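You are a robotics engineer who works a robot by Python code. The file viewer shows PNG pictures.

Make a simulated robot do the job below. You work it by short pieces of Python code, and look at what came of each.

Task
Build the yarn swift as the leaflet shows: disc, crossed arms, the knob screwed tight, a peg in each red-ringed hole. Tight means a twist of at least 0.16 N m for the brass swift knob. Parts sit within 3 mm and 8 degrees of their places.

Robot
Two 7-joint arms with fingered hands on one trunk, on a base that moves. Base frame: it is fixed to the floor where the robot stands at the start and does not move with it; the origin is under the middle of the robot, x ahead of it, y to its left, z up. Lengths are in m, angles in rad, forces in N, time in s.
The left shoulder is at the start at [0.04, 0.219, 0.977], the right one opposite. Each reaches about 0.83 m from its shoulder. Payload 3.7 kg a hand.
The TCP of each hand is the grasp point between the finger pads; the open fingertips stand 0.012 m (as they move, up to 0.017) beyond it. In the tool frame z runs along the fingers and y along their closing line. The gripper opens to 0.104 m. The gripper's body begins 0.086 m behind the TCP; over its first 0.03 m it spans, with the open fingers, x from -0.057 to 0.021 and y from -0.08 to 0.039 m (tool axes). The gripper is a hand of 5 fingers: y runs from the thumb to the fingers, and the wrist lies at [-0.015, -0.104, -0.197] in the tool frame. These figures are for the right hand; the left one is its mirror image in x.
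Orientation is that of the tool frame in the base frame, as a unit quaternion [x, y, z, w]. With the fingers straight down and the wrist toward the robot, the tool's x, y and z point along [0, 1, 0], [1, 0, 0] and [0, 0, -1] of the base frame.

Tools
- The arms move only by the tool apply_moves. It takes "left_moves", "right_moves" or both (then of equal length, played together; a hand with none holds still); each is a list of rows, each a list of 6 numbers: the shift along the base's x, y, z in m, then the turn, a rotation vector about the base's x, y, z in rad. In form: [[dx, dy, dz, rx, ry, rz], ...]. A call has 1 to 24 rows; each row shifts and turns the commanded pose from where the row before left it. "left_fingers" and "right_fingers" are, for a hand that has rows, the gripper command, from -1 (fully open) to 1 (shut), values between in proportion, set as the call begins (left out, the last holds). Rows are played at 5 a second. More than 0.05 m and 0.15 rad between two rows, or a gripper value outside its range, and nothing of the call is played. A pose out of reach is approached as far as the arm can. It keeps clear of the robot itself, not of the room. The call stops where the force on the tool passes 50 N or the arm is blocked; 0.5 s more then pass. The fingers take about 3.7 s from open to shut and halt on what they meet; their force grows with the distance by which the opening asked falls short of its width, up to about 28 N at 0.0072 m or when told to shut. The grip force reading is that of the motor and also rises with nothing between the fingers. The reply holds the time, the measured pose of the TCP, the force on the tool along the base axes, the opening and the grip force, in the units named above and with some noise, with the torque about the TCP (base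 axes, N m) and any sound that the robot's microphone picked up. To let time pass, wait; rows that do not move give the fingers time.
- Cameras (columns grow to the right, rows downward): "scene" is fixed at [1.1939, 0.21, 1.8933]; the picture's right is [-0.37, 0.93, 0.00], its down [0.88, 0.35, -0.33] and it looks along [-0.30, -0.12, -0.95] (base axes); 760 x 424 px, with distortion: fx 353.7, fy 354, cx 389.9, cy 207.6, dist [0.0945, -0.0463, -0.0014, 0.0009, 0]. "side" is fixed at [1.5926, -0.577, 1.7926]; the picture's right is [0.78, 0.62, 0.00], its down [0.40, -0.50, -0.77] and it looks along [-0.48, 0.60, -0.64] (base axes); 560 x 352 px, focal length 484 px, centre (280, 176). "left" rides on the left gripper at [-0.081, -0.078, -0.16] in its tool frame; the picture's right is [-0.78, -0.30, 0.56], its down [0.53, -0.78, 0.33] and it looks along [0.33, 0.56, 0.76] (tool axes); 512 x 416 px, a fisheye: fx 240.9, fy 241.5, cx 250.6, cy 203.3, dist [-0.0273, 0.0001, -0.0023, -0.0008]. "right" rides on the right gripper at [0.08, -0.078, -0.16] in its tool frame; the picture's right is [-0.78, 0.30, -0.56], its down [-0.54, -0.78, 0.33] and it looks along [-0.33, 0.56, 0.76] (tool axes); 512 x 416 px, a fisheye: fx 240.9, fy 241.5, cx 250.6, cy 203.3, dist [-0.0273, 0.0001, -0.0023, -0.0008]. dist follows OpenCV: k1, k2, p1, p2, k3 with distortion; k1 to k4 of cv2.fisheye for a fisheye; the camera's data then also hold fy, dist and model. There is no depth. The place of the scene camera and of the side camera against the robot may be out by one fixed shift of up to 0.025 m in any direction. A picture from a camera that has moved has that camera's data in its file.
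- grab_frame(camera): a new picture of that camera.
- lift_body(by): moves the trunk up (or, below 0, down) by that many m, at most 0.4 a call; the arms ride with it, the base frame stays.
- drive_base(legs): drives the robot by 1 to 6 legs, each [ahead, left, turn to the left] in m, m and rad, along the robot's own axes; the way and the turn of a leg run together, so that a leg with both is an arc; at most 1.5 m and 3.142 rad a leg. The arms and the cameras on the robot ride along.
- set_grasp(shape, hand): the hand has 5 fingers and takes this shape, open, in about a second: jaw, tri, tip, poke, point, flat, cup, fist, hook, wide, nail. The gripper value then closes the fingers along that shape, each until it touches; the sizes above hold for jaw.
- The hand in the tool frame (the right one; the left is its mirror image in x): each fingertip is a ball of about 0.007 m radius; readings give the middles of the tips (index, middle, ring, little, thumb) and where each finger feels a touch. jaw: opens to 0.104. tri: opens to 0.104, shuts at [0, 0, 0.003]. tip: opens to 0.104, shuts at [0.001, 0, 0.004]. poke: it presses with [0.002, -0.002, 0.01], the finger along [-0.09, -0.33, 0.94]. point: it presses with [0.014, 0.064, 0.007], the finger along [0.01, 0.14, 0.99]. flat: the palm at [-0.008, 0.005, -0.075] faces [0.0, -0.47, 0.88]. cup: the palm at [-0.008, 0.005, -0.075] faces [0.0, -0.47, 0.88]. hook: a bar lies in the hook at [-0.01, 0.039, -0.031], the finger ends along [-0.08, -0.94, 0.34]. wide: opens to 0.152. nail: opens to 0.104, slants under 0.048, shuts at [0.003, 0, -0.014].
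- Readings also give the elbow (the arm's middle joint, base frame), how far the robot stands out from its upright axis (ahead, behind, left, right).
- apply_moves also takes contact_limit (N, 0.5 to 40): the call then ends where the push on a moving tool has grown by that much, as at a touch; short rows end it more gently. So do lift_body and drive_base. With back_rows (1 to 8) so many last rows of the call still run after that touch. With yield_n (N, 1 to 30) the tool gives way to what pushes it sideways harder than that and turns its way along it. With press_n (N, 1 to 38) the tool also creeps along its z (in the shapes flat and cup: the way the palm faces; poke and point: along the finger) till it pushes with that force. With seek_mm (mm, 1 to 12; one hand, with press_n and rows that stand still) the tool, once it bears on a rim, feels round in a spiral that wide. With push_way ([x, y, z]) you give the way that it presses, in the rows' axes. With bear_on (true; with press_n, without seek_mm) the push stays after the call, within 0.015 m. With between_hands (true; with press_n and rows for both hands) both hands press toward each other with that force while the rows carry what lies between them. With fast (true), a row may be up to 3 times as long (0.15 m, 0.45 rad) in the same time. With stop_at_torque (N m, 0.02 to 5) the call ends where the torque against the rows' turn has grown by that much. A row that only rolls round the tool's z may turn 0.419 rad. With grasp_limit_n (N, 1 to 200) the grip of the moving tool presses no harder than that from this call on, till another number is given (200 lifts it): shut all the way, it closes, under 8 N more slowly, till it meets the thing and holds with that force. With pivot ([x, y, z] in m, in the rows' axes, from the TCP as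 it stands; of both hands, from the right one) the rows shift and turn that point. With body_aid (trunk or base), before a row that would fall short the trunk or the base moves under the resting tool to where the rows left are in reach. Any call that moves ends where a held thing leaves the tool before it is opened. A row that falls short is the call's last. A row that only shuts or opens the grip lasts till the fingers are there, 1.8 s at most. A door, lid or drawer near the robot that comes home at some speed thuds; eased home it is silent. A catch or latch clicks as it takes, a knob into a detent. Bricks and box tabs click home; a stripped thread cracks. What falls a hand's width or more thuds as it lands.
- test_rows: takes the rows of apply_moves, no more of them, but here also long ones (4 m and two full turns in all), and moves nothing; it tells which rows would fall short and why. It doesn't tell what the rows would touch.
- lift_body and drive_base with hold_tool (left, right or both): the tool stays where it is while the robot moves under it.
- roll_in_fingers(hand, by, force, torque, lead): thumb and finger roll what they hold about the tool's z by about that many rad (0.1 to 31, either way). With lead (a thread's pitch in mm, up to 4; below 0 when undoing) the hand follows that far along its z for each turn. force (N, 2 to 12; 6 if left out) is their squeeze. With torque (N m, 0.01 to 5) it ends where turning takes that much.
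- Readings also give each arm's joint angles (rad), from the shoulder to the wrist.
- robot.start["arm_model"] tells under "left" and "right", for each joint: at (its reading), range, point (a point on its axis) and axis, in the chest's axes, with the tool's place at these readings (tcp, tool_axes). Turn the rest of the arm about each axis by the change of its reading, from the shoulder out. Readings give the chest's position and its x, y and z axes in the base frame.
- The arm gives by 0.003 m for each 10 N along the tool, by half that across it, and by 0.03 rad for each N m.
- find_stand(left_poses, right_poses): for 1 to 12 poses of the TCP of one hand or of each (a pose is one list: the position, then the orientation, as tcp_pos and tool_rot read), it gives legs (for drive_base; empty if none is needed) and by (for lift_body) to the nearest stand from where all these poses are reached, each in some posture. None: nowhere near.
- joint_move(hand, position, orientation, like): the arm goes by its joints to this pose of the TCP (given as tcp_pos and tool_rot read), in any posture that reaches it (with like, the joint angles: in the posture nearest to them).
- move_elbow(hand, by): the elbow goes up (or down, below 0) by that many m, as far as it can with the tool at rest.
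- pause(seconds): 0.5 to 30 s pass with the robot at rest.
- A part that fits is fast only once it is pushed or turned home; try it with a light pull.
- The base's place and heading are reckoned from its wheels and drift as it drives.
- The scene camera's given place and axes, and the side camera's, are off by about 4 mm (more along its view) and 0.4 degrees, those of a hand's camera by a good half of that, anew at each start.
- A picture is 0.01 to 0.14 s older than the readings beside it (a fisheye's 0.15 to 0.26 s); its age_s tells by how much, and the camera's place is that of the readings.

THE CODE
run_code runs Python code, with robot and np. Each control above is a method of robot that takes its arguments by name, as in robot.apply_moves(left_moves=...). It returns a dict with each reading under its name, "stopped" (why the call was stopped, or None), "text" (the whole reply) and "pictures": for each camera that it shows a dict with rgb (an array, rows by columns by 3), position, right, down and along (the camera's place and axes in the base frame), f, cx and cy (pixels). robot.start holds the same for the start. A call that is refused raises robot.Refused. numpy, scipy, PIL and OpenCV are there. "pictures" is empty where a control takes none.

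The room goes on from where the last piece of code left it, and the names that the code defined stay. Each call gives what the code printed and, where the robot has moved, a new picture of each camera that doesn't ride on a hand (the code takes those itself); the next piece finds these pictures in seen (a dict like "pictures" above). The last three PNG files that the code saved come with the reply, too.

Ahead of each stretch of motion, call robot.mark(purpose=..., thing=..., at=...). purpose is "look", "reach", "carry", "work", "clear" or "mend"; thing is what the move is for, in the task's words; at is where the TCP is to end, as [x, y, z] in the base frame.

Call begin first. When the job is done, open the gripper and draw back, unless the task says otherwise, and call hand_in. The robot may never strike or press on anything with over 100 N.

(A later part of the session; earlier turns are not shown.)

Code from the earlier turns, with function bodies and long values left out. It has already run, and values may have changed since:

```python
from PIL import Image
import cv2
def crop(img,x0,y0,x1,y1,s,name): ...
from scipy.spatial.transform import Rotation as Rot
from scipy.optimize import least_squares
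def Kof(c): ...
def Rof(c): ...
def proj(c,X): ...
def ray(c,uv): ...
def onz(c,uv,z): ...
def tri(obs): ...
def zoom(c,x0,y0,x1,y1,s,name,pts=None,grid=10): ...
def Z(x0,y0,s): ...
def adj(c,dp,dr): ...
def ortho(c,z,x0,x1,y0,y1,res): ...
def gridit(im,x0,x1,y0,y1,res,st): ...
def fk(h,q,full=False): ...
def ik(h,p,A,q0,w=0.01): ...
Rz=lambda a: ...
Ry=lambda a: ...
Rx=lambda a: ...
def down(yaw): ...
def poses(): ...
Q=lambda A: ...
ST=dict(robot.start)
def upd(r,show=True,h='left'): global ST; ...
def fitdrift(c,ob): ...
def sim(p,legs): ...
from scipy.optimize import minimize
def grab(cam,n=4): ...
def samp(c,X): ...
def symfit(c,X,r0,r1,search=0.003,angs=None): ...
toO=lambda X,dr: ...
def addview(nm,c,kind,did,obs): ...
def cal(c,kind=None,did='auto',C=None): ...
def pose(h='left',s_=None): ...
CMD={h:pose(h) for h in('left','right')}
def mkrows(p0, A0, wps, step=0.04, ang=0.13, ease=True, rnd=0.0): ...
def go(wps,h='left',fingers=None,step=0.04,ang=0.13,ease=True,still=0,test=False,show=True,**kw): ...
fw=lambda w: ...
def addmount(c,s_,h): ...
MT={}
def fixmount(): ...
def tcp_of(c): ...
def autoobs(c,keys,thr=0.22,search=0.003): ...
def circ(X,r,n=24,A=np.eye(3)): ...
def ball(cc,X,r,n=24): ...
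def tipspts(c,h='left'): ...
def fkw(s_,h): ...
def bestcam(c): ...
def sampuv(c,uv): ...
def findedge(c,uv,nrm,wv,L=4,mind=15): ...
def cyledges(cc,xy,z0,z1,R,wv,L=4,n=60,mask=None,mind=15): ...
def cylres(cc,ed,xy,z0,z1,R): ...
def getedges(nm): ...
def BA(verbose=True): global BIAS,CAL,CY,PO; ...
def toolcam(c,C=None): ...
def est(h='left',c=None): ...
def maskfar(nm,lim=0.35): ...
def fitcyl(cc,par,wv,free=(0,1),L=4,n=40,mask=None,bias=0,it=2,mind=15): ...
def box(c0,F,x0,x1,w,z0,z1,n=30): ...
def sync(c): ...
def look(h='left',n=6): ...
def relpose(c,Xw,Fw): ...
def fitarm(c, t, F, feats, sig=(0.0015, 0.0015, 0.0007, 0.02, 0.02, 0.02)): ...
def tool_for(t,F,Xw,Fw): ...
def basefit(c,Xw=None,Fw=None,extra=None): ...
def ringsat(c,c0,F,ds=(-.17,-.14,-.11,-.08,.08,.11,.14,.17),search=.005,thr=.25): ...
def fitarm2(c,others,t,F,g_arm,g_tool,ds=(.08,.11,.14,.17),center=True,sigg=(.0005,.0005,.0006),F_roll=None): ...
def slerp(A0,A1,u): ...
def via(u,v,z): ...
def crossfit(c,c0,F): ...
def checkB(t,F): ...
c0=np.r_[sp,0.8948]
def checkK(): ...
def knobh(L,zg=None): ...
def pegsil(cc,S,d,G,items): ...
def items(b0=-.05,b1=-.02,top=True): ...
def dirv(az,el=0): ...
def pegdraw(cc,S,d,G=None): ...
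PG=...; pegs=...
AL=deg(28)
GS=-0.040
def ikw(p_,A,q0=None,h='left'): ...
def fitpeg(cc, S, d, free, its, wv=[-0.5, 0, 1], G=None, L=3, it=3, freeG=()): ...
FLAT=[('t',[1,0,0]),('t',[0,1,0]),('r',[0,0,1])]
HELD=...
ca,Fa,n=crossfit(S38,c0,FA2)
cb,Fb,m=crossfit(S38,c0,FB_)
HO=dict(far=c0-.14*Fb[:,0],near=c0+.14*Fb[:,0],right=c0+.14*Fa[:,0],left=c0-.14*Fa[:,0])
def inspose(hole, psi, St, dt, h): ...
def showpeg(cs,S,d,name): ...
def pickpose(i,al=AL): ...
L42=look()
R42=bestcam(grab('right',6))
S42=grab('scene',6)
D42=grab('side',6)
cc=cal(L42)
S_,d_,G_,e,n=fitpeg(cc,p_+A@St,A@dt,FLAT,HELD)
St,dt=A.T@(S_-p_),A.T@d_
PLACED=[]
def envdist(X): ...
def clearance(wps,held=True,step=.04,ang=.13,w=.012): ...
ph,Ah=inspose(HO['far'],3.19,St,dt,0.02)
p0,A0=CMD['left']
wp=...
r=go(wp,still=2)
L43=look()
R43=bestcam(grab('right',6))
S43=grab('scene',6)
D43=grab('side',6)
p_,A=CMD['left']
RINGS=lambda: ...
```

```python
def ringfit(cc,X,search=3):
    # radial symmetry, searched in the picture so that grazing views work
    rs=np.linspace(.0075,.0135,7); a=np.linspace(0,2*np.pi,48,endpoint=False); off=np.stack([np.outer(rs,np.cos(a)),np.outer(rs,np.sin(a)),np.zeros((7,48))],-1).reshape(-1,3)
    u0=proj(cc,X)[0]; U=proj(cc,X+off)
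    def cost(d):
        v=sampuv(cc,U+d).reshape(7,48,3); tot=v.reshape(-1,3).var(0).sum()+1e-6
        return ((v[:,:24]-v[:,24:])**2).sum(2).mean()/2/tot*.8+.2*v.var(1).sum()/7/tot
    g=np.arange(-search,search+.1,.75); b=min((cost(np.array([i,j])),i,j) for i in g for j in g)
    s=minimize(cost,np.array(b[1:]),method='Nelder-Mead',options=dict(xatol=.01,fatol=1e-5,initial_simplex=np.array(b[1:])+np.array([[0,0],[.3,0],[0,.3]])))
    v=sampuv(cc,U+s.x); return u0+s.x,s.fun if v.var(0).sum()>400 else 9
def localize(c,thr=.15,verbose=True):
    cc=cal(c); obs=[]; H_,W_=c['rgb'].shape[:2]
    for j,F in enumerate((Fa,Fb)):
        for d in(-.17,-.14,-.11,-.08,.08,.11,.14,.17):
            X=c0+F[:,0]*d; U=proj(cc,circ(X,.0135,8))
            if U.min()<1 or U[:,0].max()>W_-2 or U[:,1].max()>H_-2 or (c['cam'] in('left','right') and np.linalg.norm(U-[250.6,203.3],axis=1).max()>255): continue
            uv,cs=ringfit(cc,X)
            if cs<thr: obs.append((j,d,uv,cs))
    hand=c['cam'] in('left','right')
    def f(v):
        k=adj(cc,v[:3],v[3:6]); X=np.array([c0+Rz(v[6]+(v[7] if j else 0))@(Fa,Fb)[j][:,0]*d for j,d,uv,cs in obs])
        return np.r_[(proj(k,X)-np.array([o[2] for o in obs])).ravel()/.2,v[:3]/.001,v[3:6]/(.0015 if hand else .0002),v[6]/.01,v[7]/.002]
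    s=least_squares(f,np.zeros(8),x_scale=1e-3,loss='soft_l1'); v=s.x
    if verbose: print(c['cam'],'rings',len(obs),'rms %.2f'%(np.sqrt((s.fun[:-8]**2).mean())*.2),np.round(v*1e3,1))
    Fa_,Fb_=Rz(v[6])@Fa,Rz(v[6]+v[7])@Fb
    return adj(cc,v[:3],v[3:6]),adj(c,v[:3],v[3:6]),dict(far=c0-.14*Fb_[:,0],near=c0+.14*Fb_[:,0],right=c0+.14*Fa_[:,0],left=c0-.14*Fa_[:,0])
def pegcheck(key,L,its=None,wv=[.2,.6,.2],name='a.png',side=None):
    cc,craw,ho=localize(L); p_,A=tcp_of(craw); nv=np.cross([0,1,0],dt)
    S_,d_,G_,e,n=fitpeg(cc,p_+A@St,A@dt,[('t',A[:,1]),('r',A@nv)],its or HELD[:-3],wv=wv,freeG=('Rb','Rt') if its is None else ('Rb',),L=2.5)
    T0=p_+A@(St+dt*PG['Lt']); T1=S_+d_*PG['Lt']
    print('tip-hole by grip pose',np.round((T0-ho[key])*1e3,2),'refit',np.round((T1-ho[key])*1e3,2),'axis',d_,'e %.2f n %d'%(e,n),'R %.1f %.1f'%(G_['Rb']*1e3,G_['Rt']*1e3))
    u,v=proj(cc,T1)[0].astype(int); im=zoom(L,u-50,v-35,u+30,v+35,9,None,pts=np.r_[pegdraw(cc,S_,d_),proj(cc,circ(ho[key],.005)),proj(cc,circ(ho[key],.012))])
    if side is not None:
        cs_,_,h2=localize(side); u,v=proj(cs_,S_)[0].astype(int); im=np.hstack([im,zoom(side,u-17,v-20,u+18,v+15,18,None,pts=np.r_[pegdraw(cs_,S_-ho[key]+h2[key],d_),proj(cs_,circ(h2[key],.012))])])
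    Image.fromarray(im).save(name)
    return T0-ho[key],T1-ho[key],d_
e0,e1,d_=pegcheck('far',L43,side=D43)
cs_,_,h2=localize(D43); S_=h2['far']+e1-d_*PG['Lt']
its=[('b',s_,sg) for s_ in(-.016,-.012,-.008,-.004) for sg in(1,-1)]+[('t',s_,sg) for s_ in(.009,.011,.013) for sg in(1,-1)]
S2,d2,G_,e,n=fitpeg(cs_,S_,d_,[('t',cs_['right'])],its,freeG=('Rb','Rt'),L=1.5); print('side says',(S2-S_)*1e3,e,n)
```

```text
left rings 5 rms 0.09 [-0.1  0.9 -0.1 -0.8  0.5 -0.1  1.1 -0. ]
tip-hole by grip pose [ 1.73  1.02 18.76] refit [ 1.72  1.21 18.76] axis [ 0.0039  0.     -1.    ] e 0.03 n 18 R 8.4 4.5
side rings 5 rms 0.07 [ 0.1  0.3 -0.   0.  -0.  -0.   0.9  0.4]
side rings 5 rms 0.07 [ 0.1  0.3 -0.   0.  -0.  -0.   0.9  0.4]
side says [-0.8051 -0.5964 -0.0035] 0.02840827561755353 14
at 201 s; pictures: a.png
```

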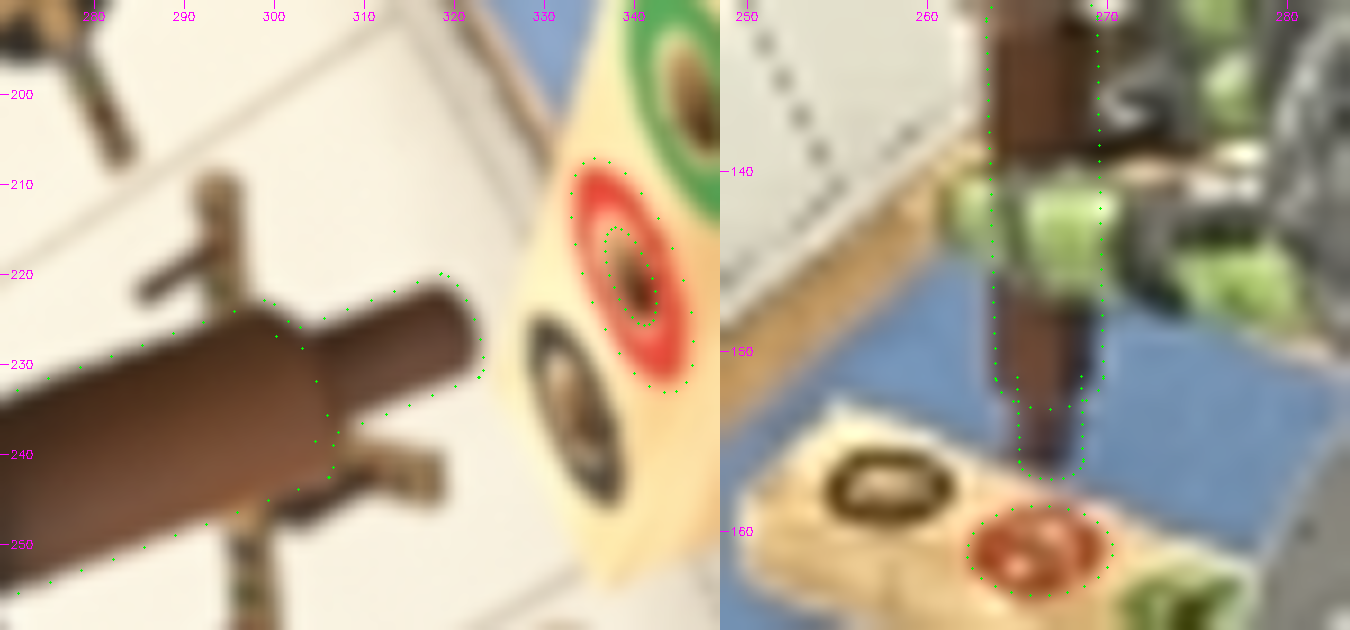

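```python
def sidesay(key,D,e1,d_):
    cs_,_,h2=localize(D,verbose=False); S_=h2[key]+e1-d_*PG['Lt']
    its=[('b',s_,sg) for s_ in(-.024,-.02,-.016,-.012,-.008) for sg in(1,-1)]
    S2,d2,G_,e,n=fitpeg(cs_,S_,d_,[('t',cs_['right'])],its,wv=[0,.3,.7],freeG=('Rb',),L=1.5); print('side says',(S2-S_)*1e3,e,n)
p0=CMD['left'][0]+[-0.0008,-0.0015,0]
r=go([(p0+[0,0,-0.006],None,0.006),(p0+[0,0,-0.0158],None,0.005)],ease=False,still=2)
L44=look(); D44=grab('side',6); e0,e1,d_=pegcheck('far',L44,side=D44); sidesay('far',D44,e1,d_)
```

```text
t 202.2 stop None pos [0.8299, 0.3218, 0.9572] F [-0.8, -0.2, -0.1] T [0.03, 0.03, 0.04] w 0.0096 g 4.8 {'left_mean force': [-0.06, -0.08, 0.48], 'left_touch': [[-0.0005, 0.0081, 0.0044], None, None, None, [-0.0007, -0.0104, 0.0024]], 'right_mean force': [0.23, 0.07, 0.27], "left joints allow a turn about the tool's z of": [1.571, -1.222]}
   err [-2.   1.7  0.4] [-0.001 -0.001  0.   ]
left rings 2 rms 0.03 [ 0.5 -0.3  0.9  0.   0.2 -0.2  7.  -0.2]
tip-hole by grip pose [0.04 0.27 3.07] refit [0.03 0.45 3.07] axis [ 0.0056 -0.0019 -1.    ] e 0.05 n 18 R 8.5 4.5
side rings 5 rms 0.06 [ 0.2  0.3 -0.   0.  -0.  -0.   1.   0.4]
side says [-1.0518 -0.7791 -0.0046] 0.1045785633687182 8
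at 202 s; pictures: scene, side, a.png
```

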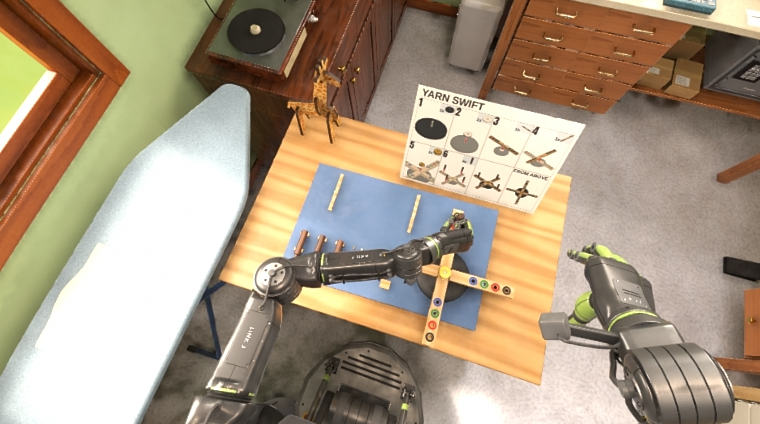

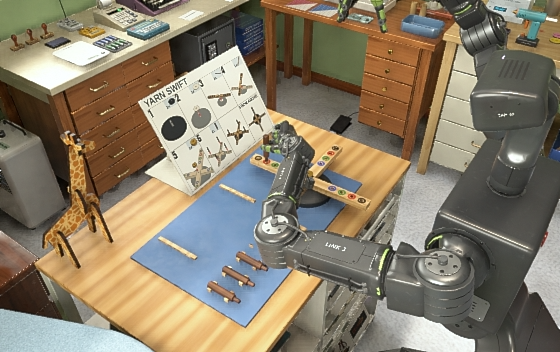

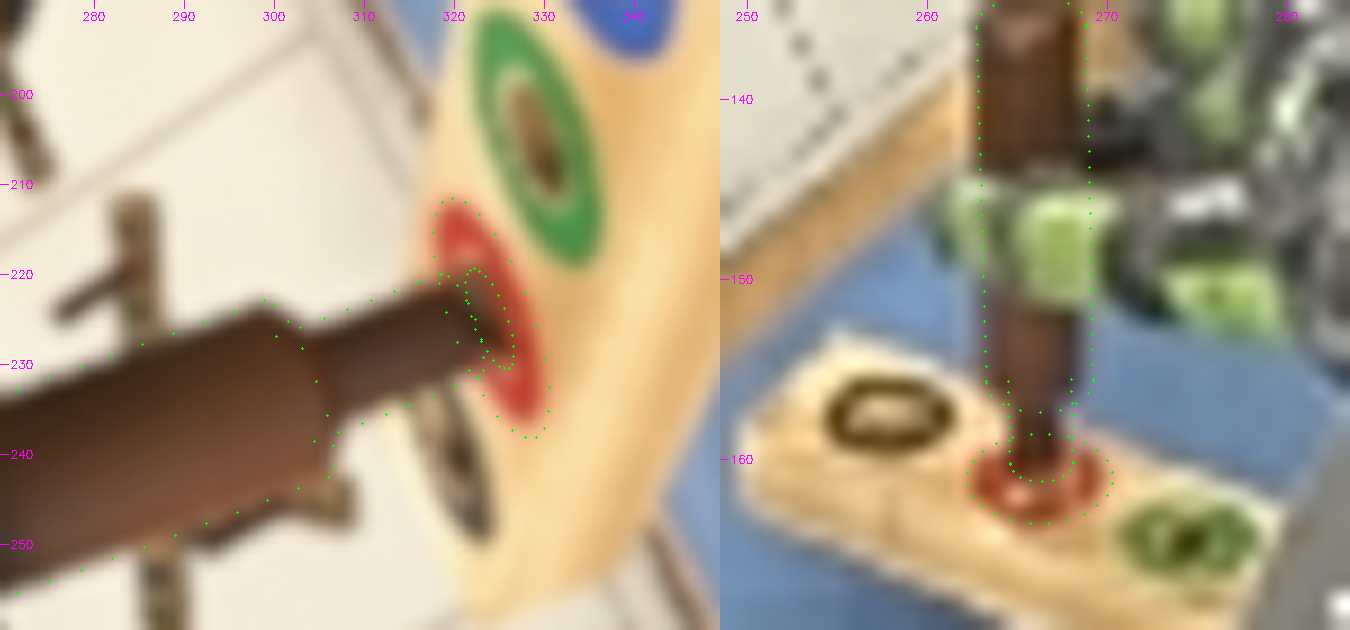

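```python
p0=CMD['left'][0]+[0.0004,-0.0003,0]
r=go([(p0+[0,0,-0.001],None,0.0015),(p0+[0,0,-0.009],None,0.0016)],ease=False,still=2,contact_limit=2.5)
BODY=[('b',s_,sg) for s_ in(-.029,-.026,-.023,-.020,-.016,-.012,-.008,-.004) for sg in(1,-1)]
L45=look(); D45=grab('side',6); e0,e1,d_=pegcheck('far',L45,its=BODY,side=D45)
```

```text
t 204.0 stop None pos [0.8305, 0.3214, 0.9491] F [-0.4, -0.1, -0.1] T [-0.04, 0.02, 0.02] w 0.0096 g 4.9 {'left_mean force': [-0.53, -0.25, -0.66], 'left_touch': [[-0.0014, 0.0078, 0.0041], None, None, None, [0.0002, -0.0098, 0.0034]], 'right_mean force': [0.18, 0.13, -0.54], "left joints allow a turn about the tool's z of": [1.571, -1.047]}
   err [-0.2  0.4  2.3] [ 0.    -0.    -0.001]
left rings 3 rms 0.08 [ 0.4  0.8  0.3 -0.2  0.3 -0.2  5.6  0.3]
tip-hole by grip pose [-0.26  0.3  -4.88] refit [-0.31  1.34 -4.87] axis [ 0.0044  0.0144 -0.9999] e 0.08 n 14 R 8.3 5.2
side rings 5 rms 0.06 [ 0.2  0.2 -0.   0.  -0.  -0.   0.1  0.3]
at 204 s; pictures: scene, side, a.png
```

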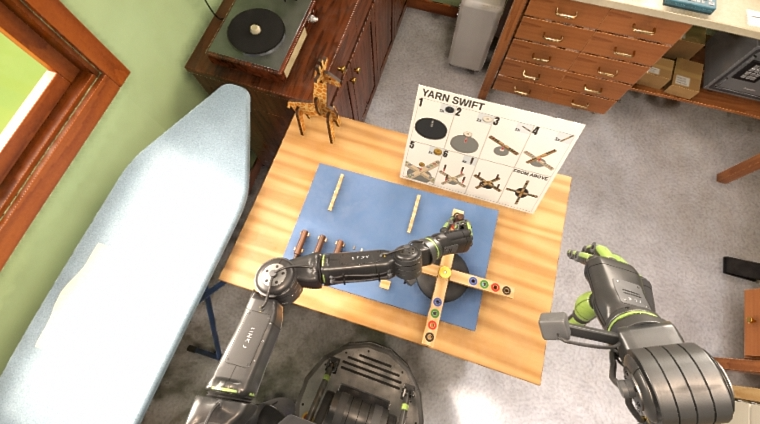

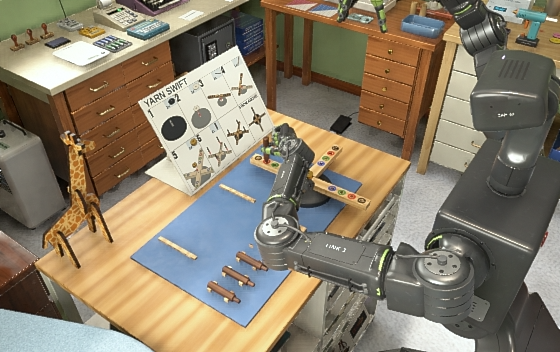

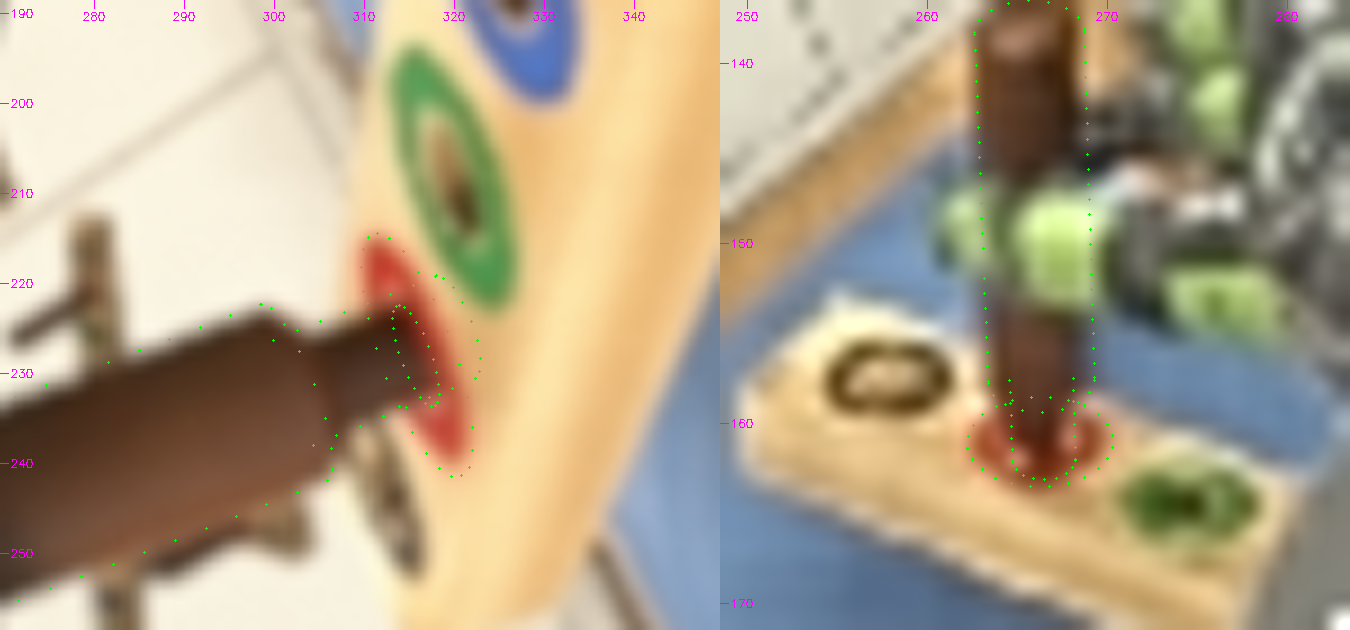

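```python
robot.mark(purpose='work',thing='peg',at=list(map(float,CMD['left'][0]-[0,0,.012])))
p0=CMD['left'][0]
r=go([(p0+[0,0,-0.0135],None,0.0018)],ease=False,still=2,contact_limit=3)
BODY=[('b',s_,sg) for s_ in(-.029,-.026,-.023,-.020,-.016,-.012) for sg in(1,-1)]
L46=look(); D46=grab('side',6); e0,e1,d_=pegcheck('far',L46,its=BODY,side=D46)
```

```text
t 206.2 stop None pos [0.8317, 0.321, 0.9334] F [0.2, 0.2, 0.5] T [-0.03, -0.01, 0.0] w 0.0096 g 4.5 {'left_mean force': [0.28, -0.34, -0.18], 'left_touch': [[-0.0003, 0.0079, 0.0045], None, None, None, [-0.0003, -0.0093, 0.0029]], 'right_mean force': [0.1, -0.11, -0.26], "left joints allow a turn about the tool's z of": [1.571, -1.047]}
   err [ 1.6  0.7 -1.6] [-0.001 -0.    -0.   ]
left rings 4 rms 0.06 [-0.   0.2  0.9  0.4  0.1  0.1 -3.   0. ]
tip-hole by grip pose [  0.29  -1.07 -19.13] refit [  0.24  -0.06 -19.13] axis [ 0.0045  0.0129 -0.9999] e 0.12 n 9 R 8.2 5.2
side rings 3 rms 0.57 [ 1.1 -1.4 -2.3 -0.1 -0.  -0.   5.7  0.8]
at 206 s; pictures: scene, side, a.png
```

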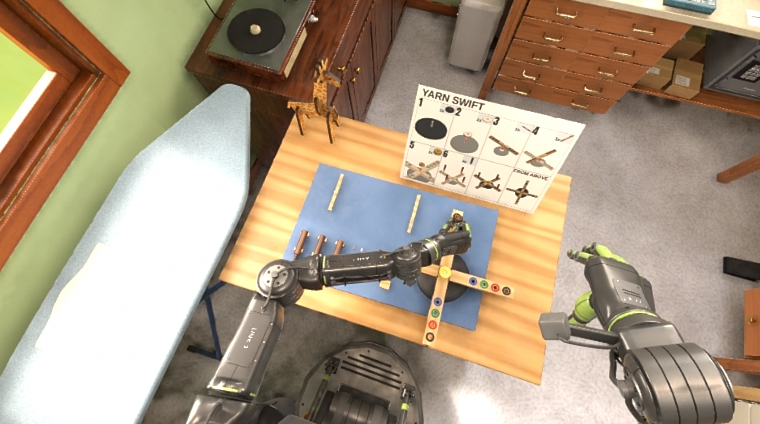

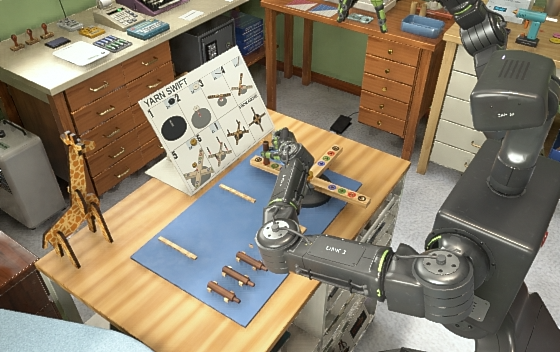

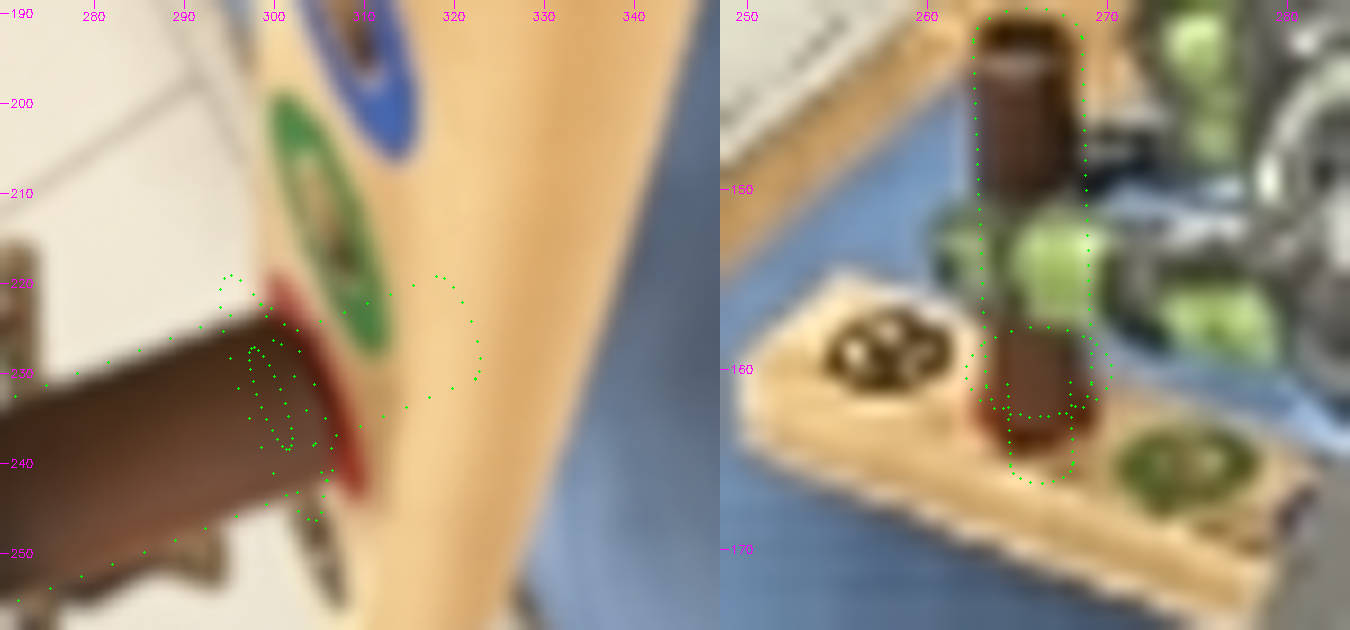

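```python
def armpose(cams,F,dz=0):
    # pitch, yaw and centre of one arm from several cameras
    v=np.array([0,0,0,0,dz])
    for it in range(2):
        obs=[]
        for c in cams:
            cc=cal(c); H_,W_=c['rgb'].shape[:2]
            for d in(-.17,-.14,-.11,-.08,.08,.11,.14,.17):
                X=c0+v[:3]+d*(Rz(v[3])@F[:,0]+[0,0,v[4]]); U=proj(cc,circ(X,.0135,8))
                if U.min()<1 or U[:,0].max()>W_-2 or U[:,1].max()>H_-2: continue
                uv,cs=ringfit(cc,X)
                if cs<.13: obs.append((cc,d,uv,c['cam']))
        f=lambda v:np.r_[np.concatenate([(proj(cc,c0+v[:3]+d*(Rz(v[3])@F[:,0]+[0,0,v[4]]))[0]-uv)/(.15 if k in('scene','side') else .6) for cc,d,uv,k in obs]),v[:3]/.003]
        v=least_squares(f,v,x_scale=1e-3,loss='soft_l1').x
    return np.round(v*1e3,1),[(o[3][:2],o[1]) for o in obs]
S46=grab('scene',6)
print(armpose([S46,D46,L46],Fb,.02)); print(armpose([S46,D46,L46],Fa)); print(armpose([D45,L45],Fb))
def upright(c,X,w,h,res):
    cc=cal(c); v=X-cc['position']; v/=np.linalg.norm(v); e1=np.cross(v,[0,0,1]); e1/=np.linalg.norm(e1); e2=np.cross(v,e1)
    a,b=np.meshgrid(np.arange(-w,w,res),np.arange(-h,h,res)); uv=proj(cc,X+a.reshape(-1,1)*e1+b.reshape(-1,1)*e2).reshape(*a.shape,2).astype(np.float32)
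    return cv2.remap(c['rgb'],uv[...,0],uv[...,1],cv2.INTER_CUBIC)
Image.fromarray(np.hstack([upright(L,HO['far'],.03,.03,.0001) for L in(L45,L46)])).save('a.png')
Image.fromarray(np.vstack([upright(L,c0,.07,.035,.00014) for L in(L45,L46)])).save('b.png')
```

```text
(array([-0.6, -0.4,  0.6, -1.7, 43.3]), [('sc', 0.08), ('sc', 0.11), ('sc', 0.14), ('sc', 0.17), ('si', 0.08), ('si', 0.11), ('si', 0.17)])
(array([-0.1,  0.1, -0.4, -2.8, -4.9]), [('sc', 0.08), ('sc', 0.11), ('sc', 0.14), ('sc', 0.17), ('si', 0.08), ('le', 0.08), ('le', 0.11), ('le', 0.14)])
(array([-0.1, -0.8,  0.2,  2.3,  0.7]), [('si', -0.17), ('si', 0.08), ('si', 0.14), ('si', 0.17), ('le', -0.08)])
at 206 s; pictures: a.png, b.png
```

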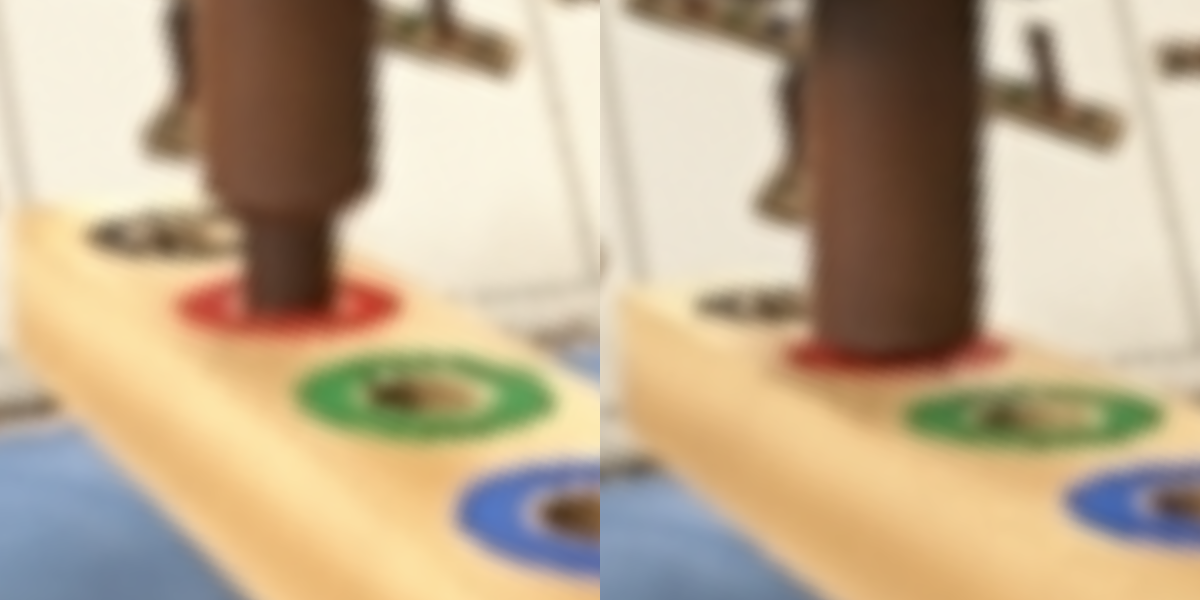

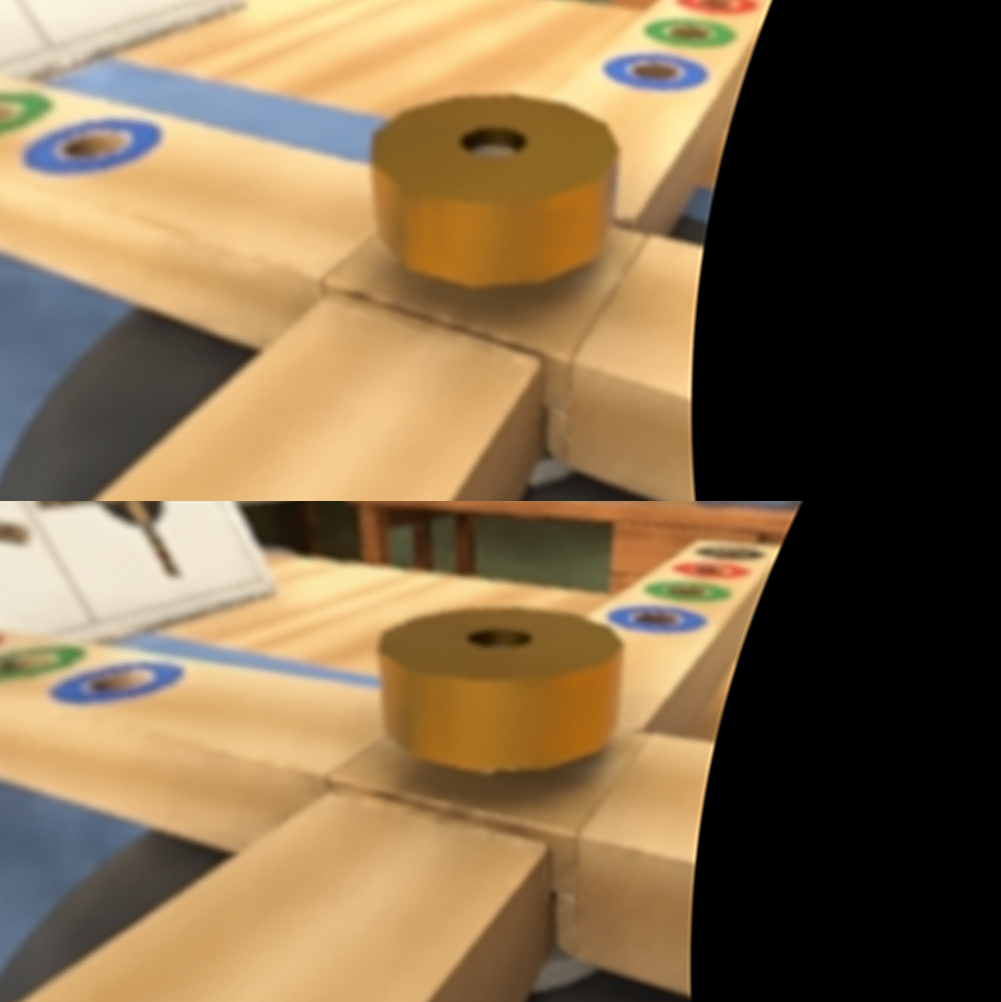

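```python
p0=CMD['left'][0]
r=go([(p0+[-0.0005,0,-0.005],None,0.001)],ease=False,still=3,contact_limit=3)
L47=look(); D47=grab('side',6); S47=grab('scene',6); print(armpose([S47,D47],Fb,.05))
Image.fromarray(np.hstack([upright(L,HO['far'],.03,.03,.0001) for L in(L46,L47)])).save('a.png')
Image.fromarray(np.vstack([upright(L,c0,.07,.035,.00014) for L in(L46,L47)])).save('b.png')
```

```text
t 208.2 stop None pos [0.8302, 0.3213, 0.9301] F [0.0, -1.1, 1.7] T [0.0, 0.02, -0.01] w 0.0096 g 5.4 {'left_mean force': [-0.07, 0.25, 0.85], 'left_touch': [[-0.0013, 0.0079, 0.0037], None, None, None, [0.0001, -0.0096, 0.0035]], 'right_mean force': [0.18, -0.07, 0.09], "left joints allow a turn about the tool's z of": [1.571, -1.047]}
   err [-0.3  0.4  1.4] [ 0.    -0.001  0.001]
(array([-1. , -0.5,  0.6,  0.5, 84.2]), [('sc', 0.08), ('sc', 0.11), ('sc', 0.14), ('sc', 0.17), ('si', 0.14), ('si', 0.17)])
at 208 s; pictures: scene, side, a.png, b.png
```

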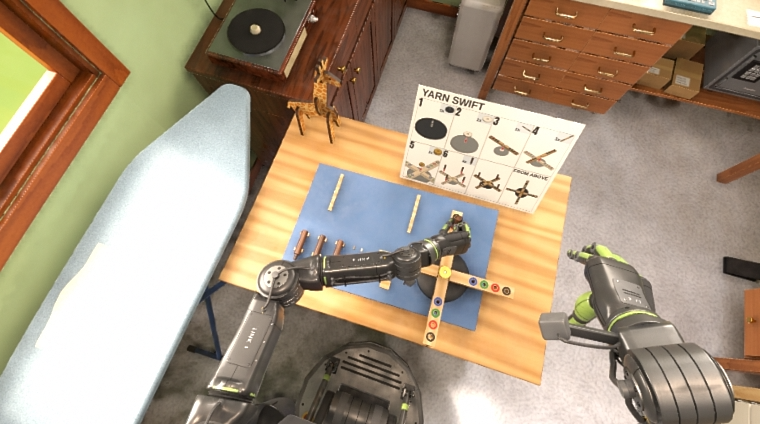

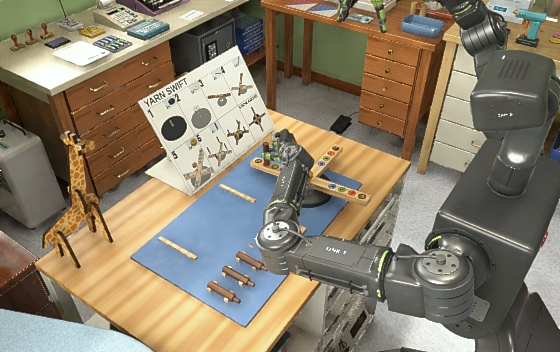

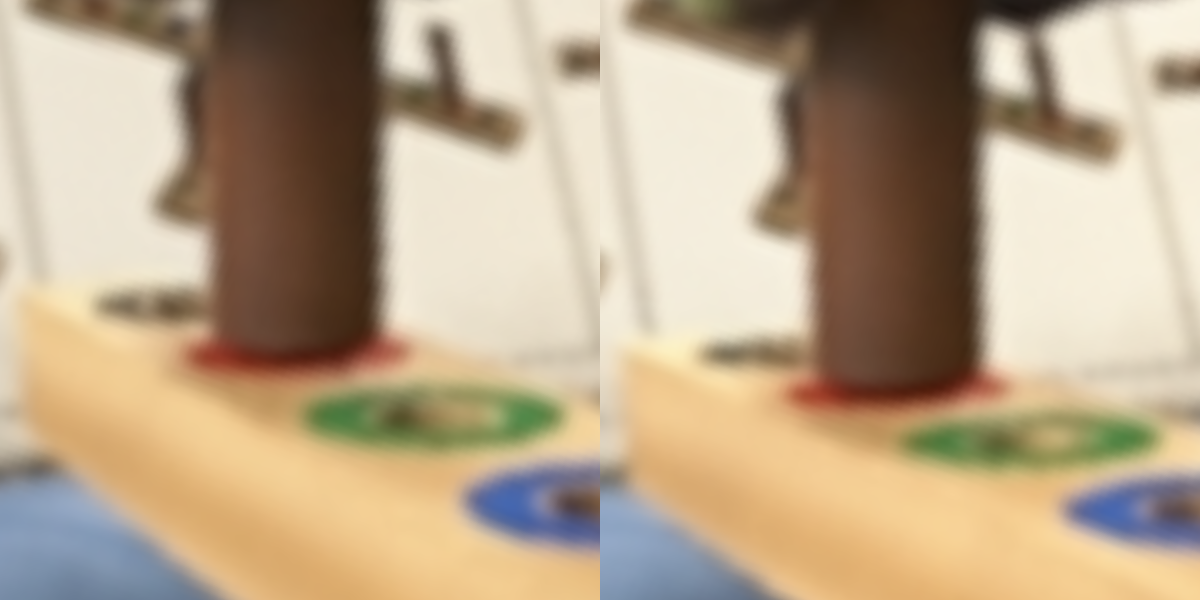

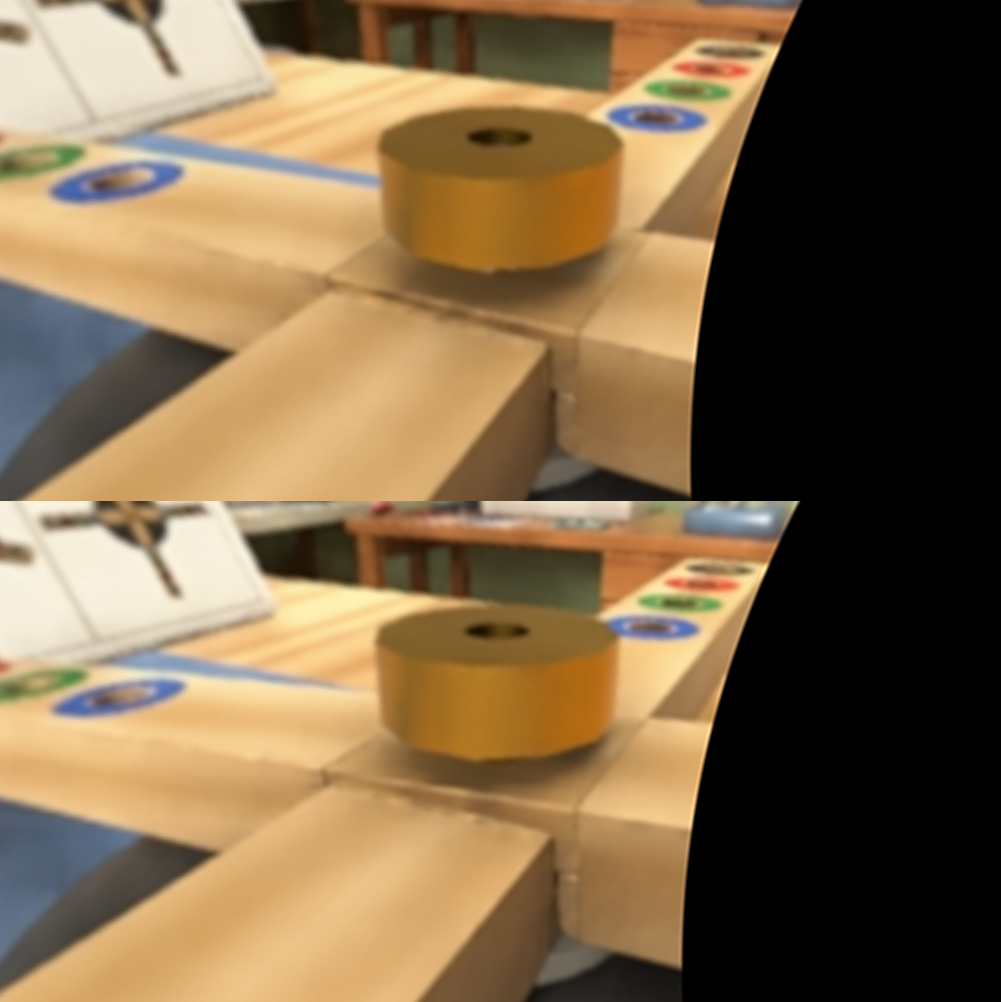

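```python
p0=CMD['left'][0]
r=go([(p0+[0.0003,0,0.012],None,0.003)],ease=False,still=3,contact_limit=4)
L48=look(); D48=grab('side',6); S48=grab('scene',6); print(armpose([S48,D48],Fb,.0))
Image.fromarray(np.hstack([upright(L,HO['far'],.03,.03,.0001) for L in(L46,L48)])).save('a.png')
```

```text
t 210.0 stop None pos [0.8311, 0.321, 0.9421] F [-0.2, 0.6, 0.2] T [0.0, -0.01, 0.02] w 0.0092 g 4.5 {'left_mean force': [-0.4, -0.24, -0.32], 'left_touch': [[-0.0002, 0.0088, 0.0046], None, None, None, [0.0, -0.01, 0.003]], 'right_mean force': [0.06, -0.05, -0.12], "left joints allow a turn about the tool's z of": [1.571, -1.047]}
   err [ 0.9 -0.1  0.4] [-0.001  0.001  0.001]
(array([ 0.2, -0.4,  0.5, 18.9,  0.1]), [('sc', 0.08), ('sc', 0.11), ('sc', 0.14), ('sc', 0.17), ('si', 0.11), ('si', 0.17)])
at 210 s; pictures: scene, side, a.png
```

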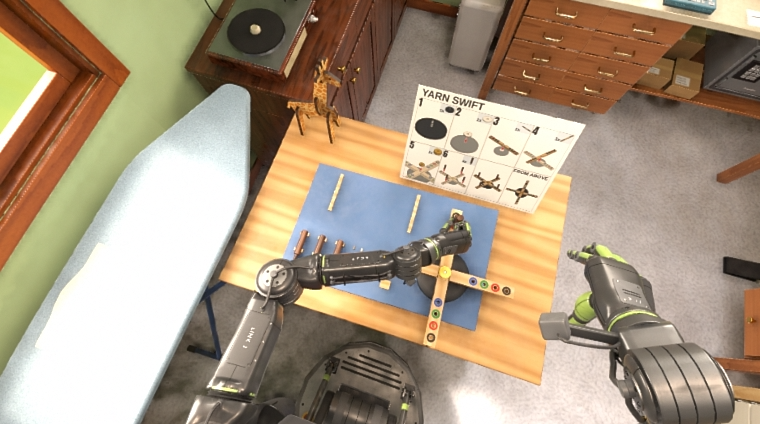

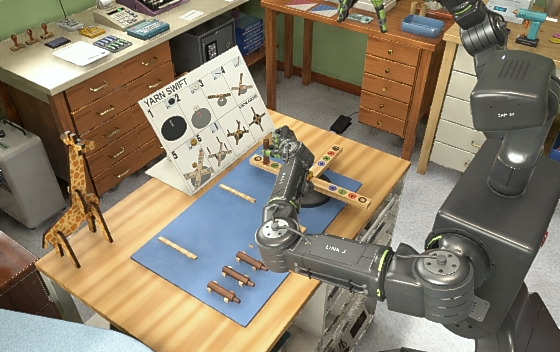

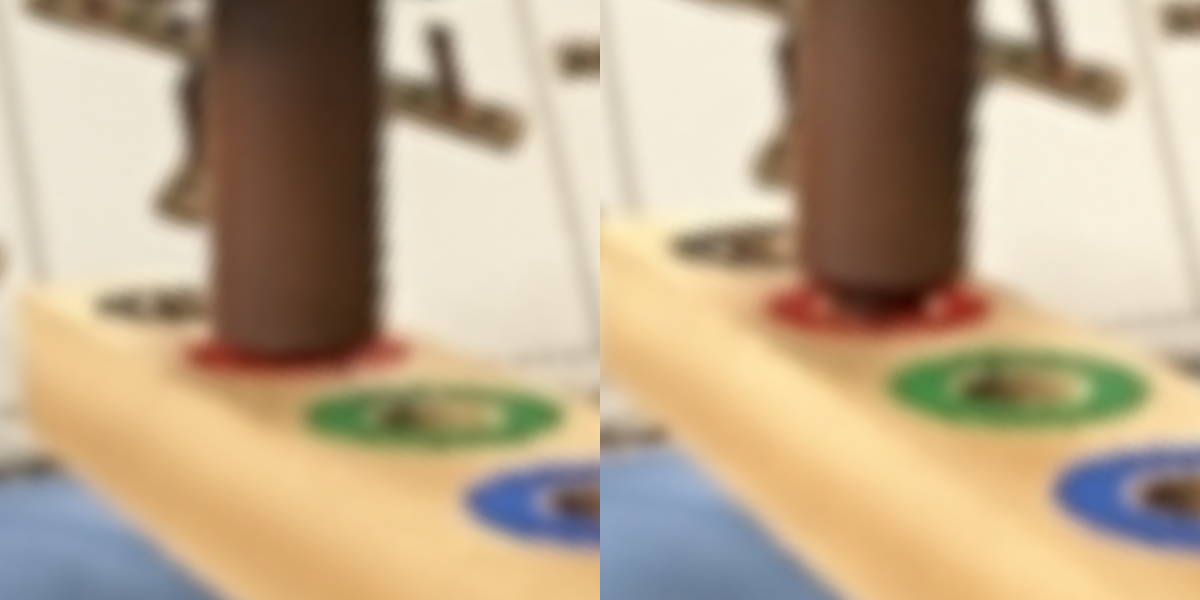

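```python
p0=CMD['left'][0]
r=go([(p0+[0,0,-0.0033],None,0.002)],ease=False)
def leave_to_peg(key,i):
    PLACED.append(key); p0,A0=CMD['left']; f=A0@np.array([np.sin(AL),0,np.cos(AL)]); f[2]=0
    robot.mark(purpose='clear',thing='peg',at=list(map(float,p0-f*.025+[0,0,.045])))
    upd(robot.apply_moves(left_moves=[[0]*6]*2,left_fingers=fw(0.034)))
    pk,Ak=pickpose(i); a=p0-f*.025+[0,0,.048]; b=pk+[0,0.01,0.085]; m=(a+b)/2; m[2]=1.0
    wp=[(p0-f*.012+[0,0,.015],None,.015),(a,slerp(A0,Ak,.03)),(m,slerp(A0,Ak,.5)),(b,slerp(A0,Ak,.93)),(pk+[0,0,0.028],Ak,0.03)]
    clearance(wp,held=False,w=.034); go(wp,test=True); return wp,pk
wp,pk=leave_to_peg('far',2)
```

```text
t 210.9 stop None pos [0.8296, 0.3211, 0.9373] F [-0.8, -0.5, -0.1] T [0.03, 0.01, -0.02] w 0.0124 g 5.3 {'left_touch': [[-0.0007, 0.0076, 0.0034], None, None, None, [-0.0013, -0.0101, 0.0028]], "left joints allow a turn about the tool's z of": [1.571, -1.047]}
   err [-1.6  0.3 -0.6] [ 0.001 -0.001 -0.   ]
t 212.4 stop None pos [0.8295, 0.3211, 0.9374] F [-0.3, 0.2, 0.4] T [0.02, -0.01, 0.03] w 0.0336 g 0.0 {'left_mean force': [-0.23, -0.08, 0.14], 'right_mean force': [0.21, -0.07, 0.12], "left joints allow a turn about the tool's z of": [1.571, -1.047]}
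16 margin 0.32 {'cam': (0.046, 'A', 0), 'index': (0.008, 'peg far', 0), 'knuckle': (0.037, 'peg far', 0), 'thumb': (0.005, 'peg far', 0), 'thumb2': (0.041, 'peg far', 0), 'palm': (0.033, 'peg far', 0), 'wrist': (0.086, 'knob', 0), 'j6': (0.107, 'A', 0), 'fore': (0.126, 'A', 0), 'elbow': (0.11, 'mat', 0)}
16 every row is in reach
left fingertips at the last pose, as now bent (base frame): [[1.001, 0.043, 0.885], [0.971, 0.014, 0.928], [0.952, 0.01, 0.928], [0.94, 0.006, 0.928], [1.004, -0.006, 0.887]]
at 212 s; pictures: scene, side
```

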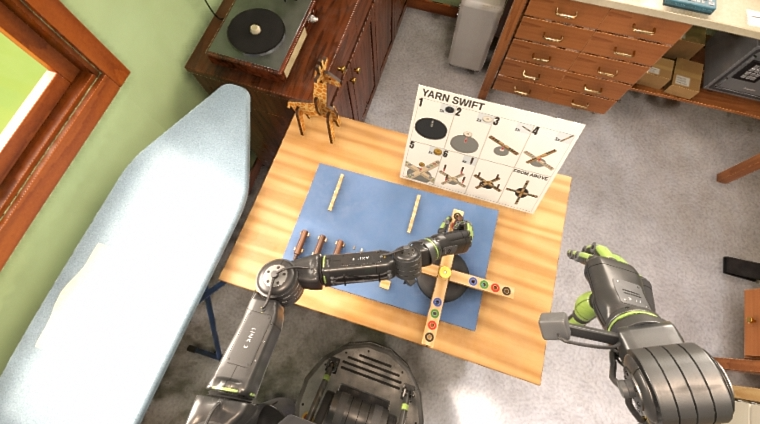

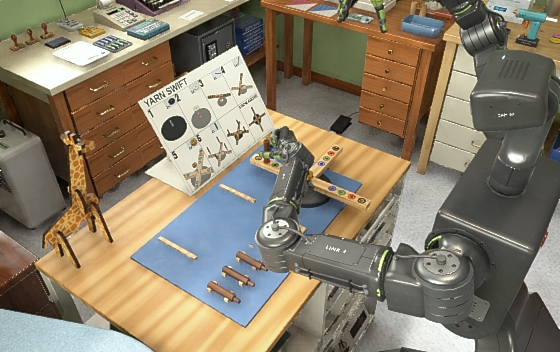

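```python
L49=look(); D49=grab('side',4); S49=grab('scene',4); print(armpose([S49,D49],Fb,.0)[0])
robot.mark(purpose='reach',thing='peg',at=list(map(float,pk)))
r=go(wp,still=2)
L50=look(); D50=grab('side',6); S50=grab('scene',6); R50=bestcam(grab('right',4)); print(armpose([S50,D50],Fb,.0),armpose([S50,D50],Fa,.0))
cc=cal(L50); i=2
S_,d_,G_,e,n=fitpeg(cc,pegs[i,:3],dirv(pegs[i,3]),FLAT,items(top=False)); print(S_,d_,e,n)
zoom(L50,0,0,512,416,2,'a.png',grid=20,pts=pegdraw(cc,S_,d_)); Image.fromarray(np.hstack([upright(L49,HO['far']+[0,0,.02],.05,.06,.0002),upright(L50,HO['far']+[0,0,.02],.05,.06,.0002),upright(D50,HO['far']+[0,0,.02],.05,.06,.0002)])).save('b.png')
```

```text
[ 0.1 -0.6  0.5 -4.2  2.1]
t 216.3 stop None pos [1.0028, 0.0163, 0.8896] F [0.2, -0.3, 0.4] T [-0.02, 0.03, -0.02] w 0.0334 g 0.0 {'left_mean force': [0.35, -0.44, -0.1], 'right_mean force': [-0.27, -0.08, -0.26], "left joints allow a turn about the tool's z of": [0.349, -3.491]}
   err [ 2.3 -2.8  1.2] [ 0.004 -0.     0.008]
(array([ 0.1, -0.7,  1.2, -2.7, -3.9]), [('sc', -0.11), ('sc', -0.08), ('sc', 0.08), ('sc', 0.11), ('sc', 0.14), ('sc', 0.17), ('si', 0.08), ('si', 0.17)]) (array([ 0.2, -0.3,  0.3, -3. , -1.1]), [('sc', -0.17), ('sc', -0.14), ('sc', -0.11), ('sc', -0.08), ('sc', 0.08), ('sc', 0.11), ('sc', 0.14), ('sc', 0.17), ('si', -0.17), ('si', -0.14), ('si', -0.08), ('si', 0.11)])
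[1.0415 0.0191 0.8582] [0.9988 0.0481 0.    ] 0.09508585168126052 31
at 216 s; pictures: scene, side, a.png, b.png
```

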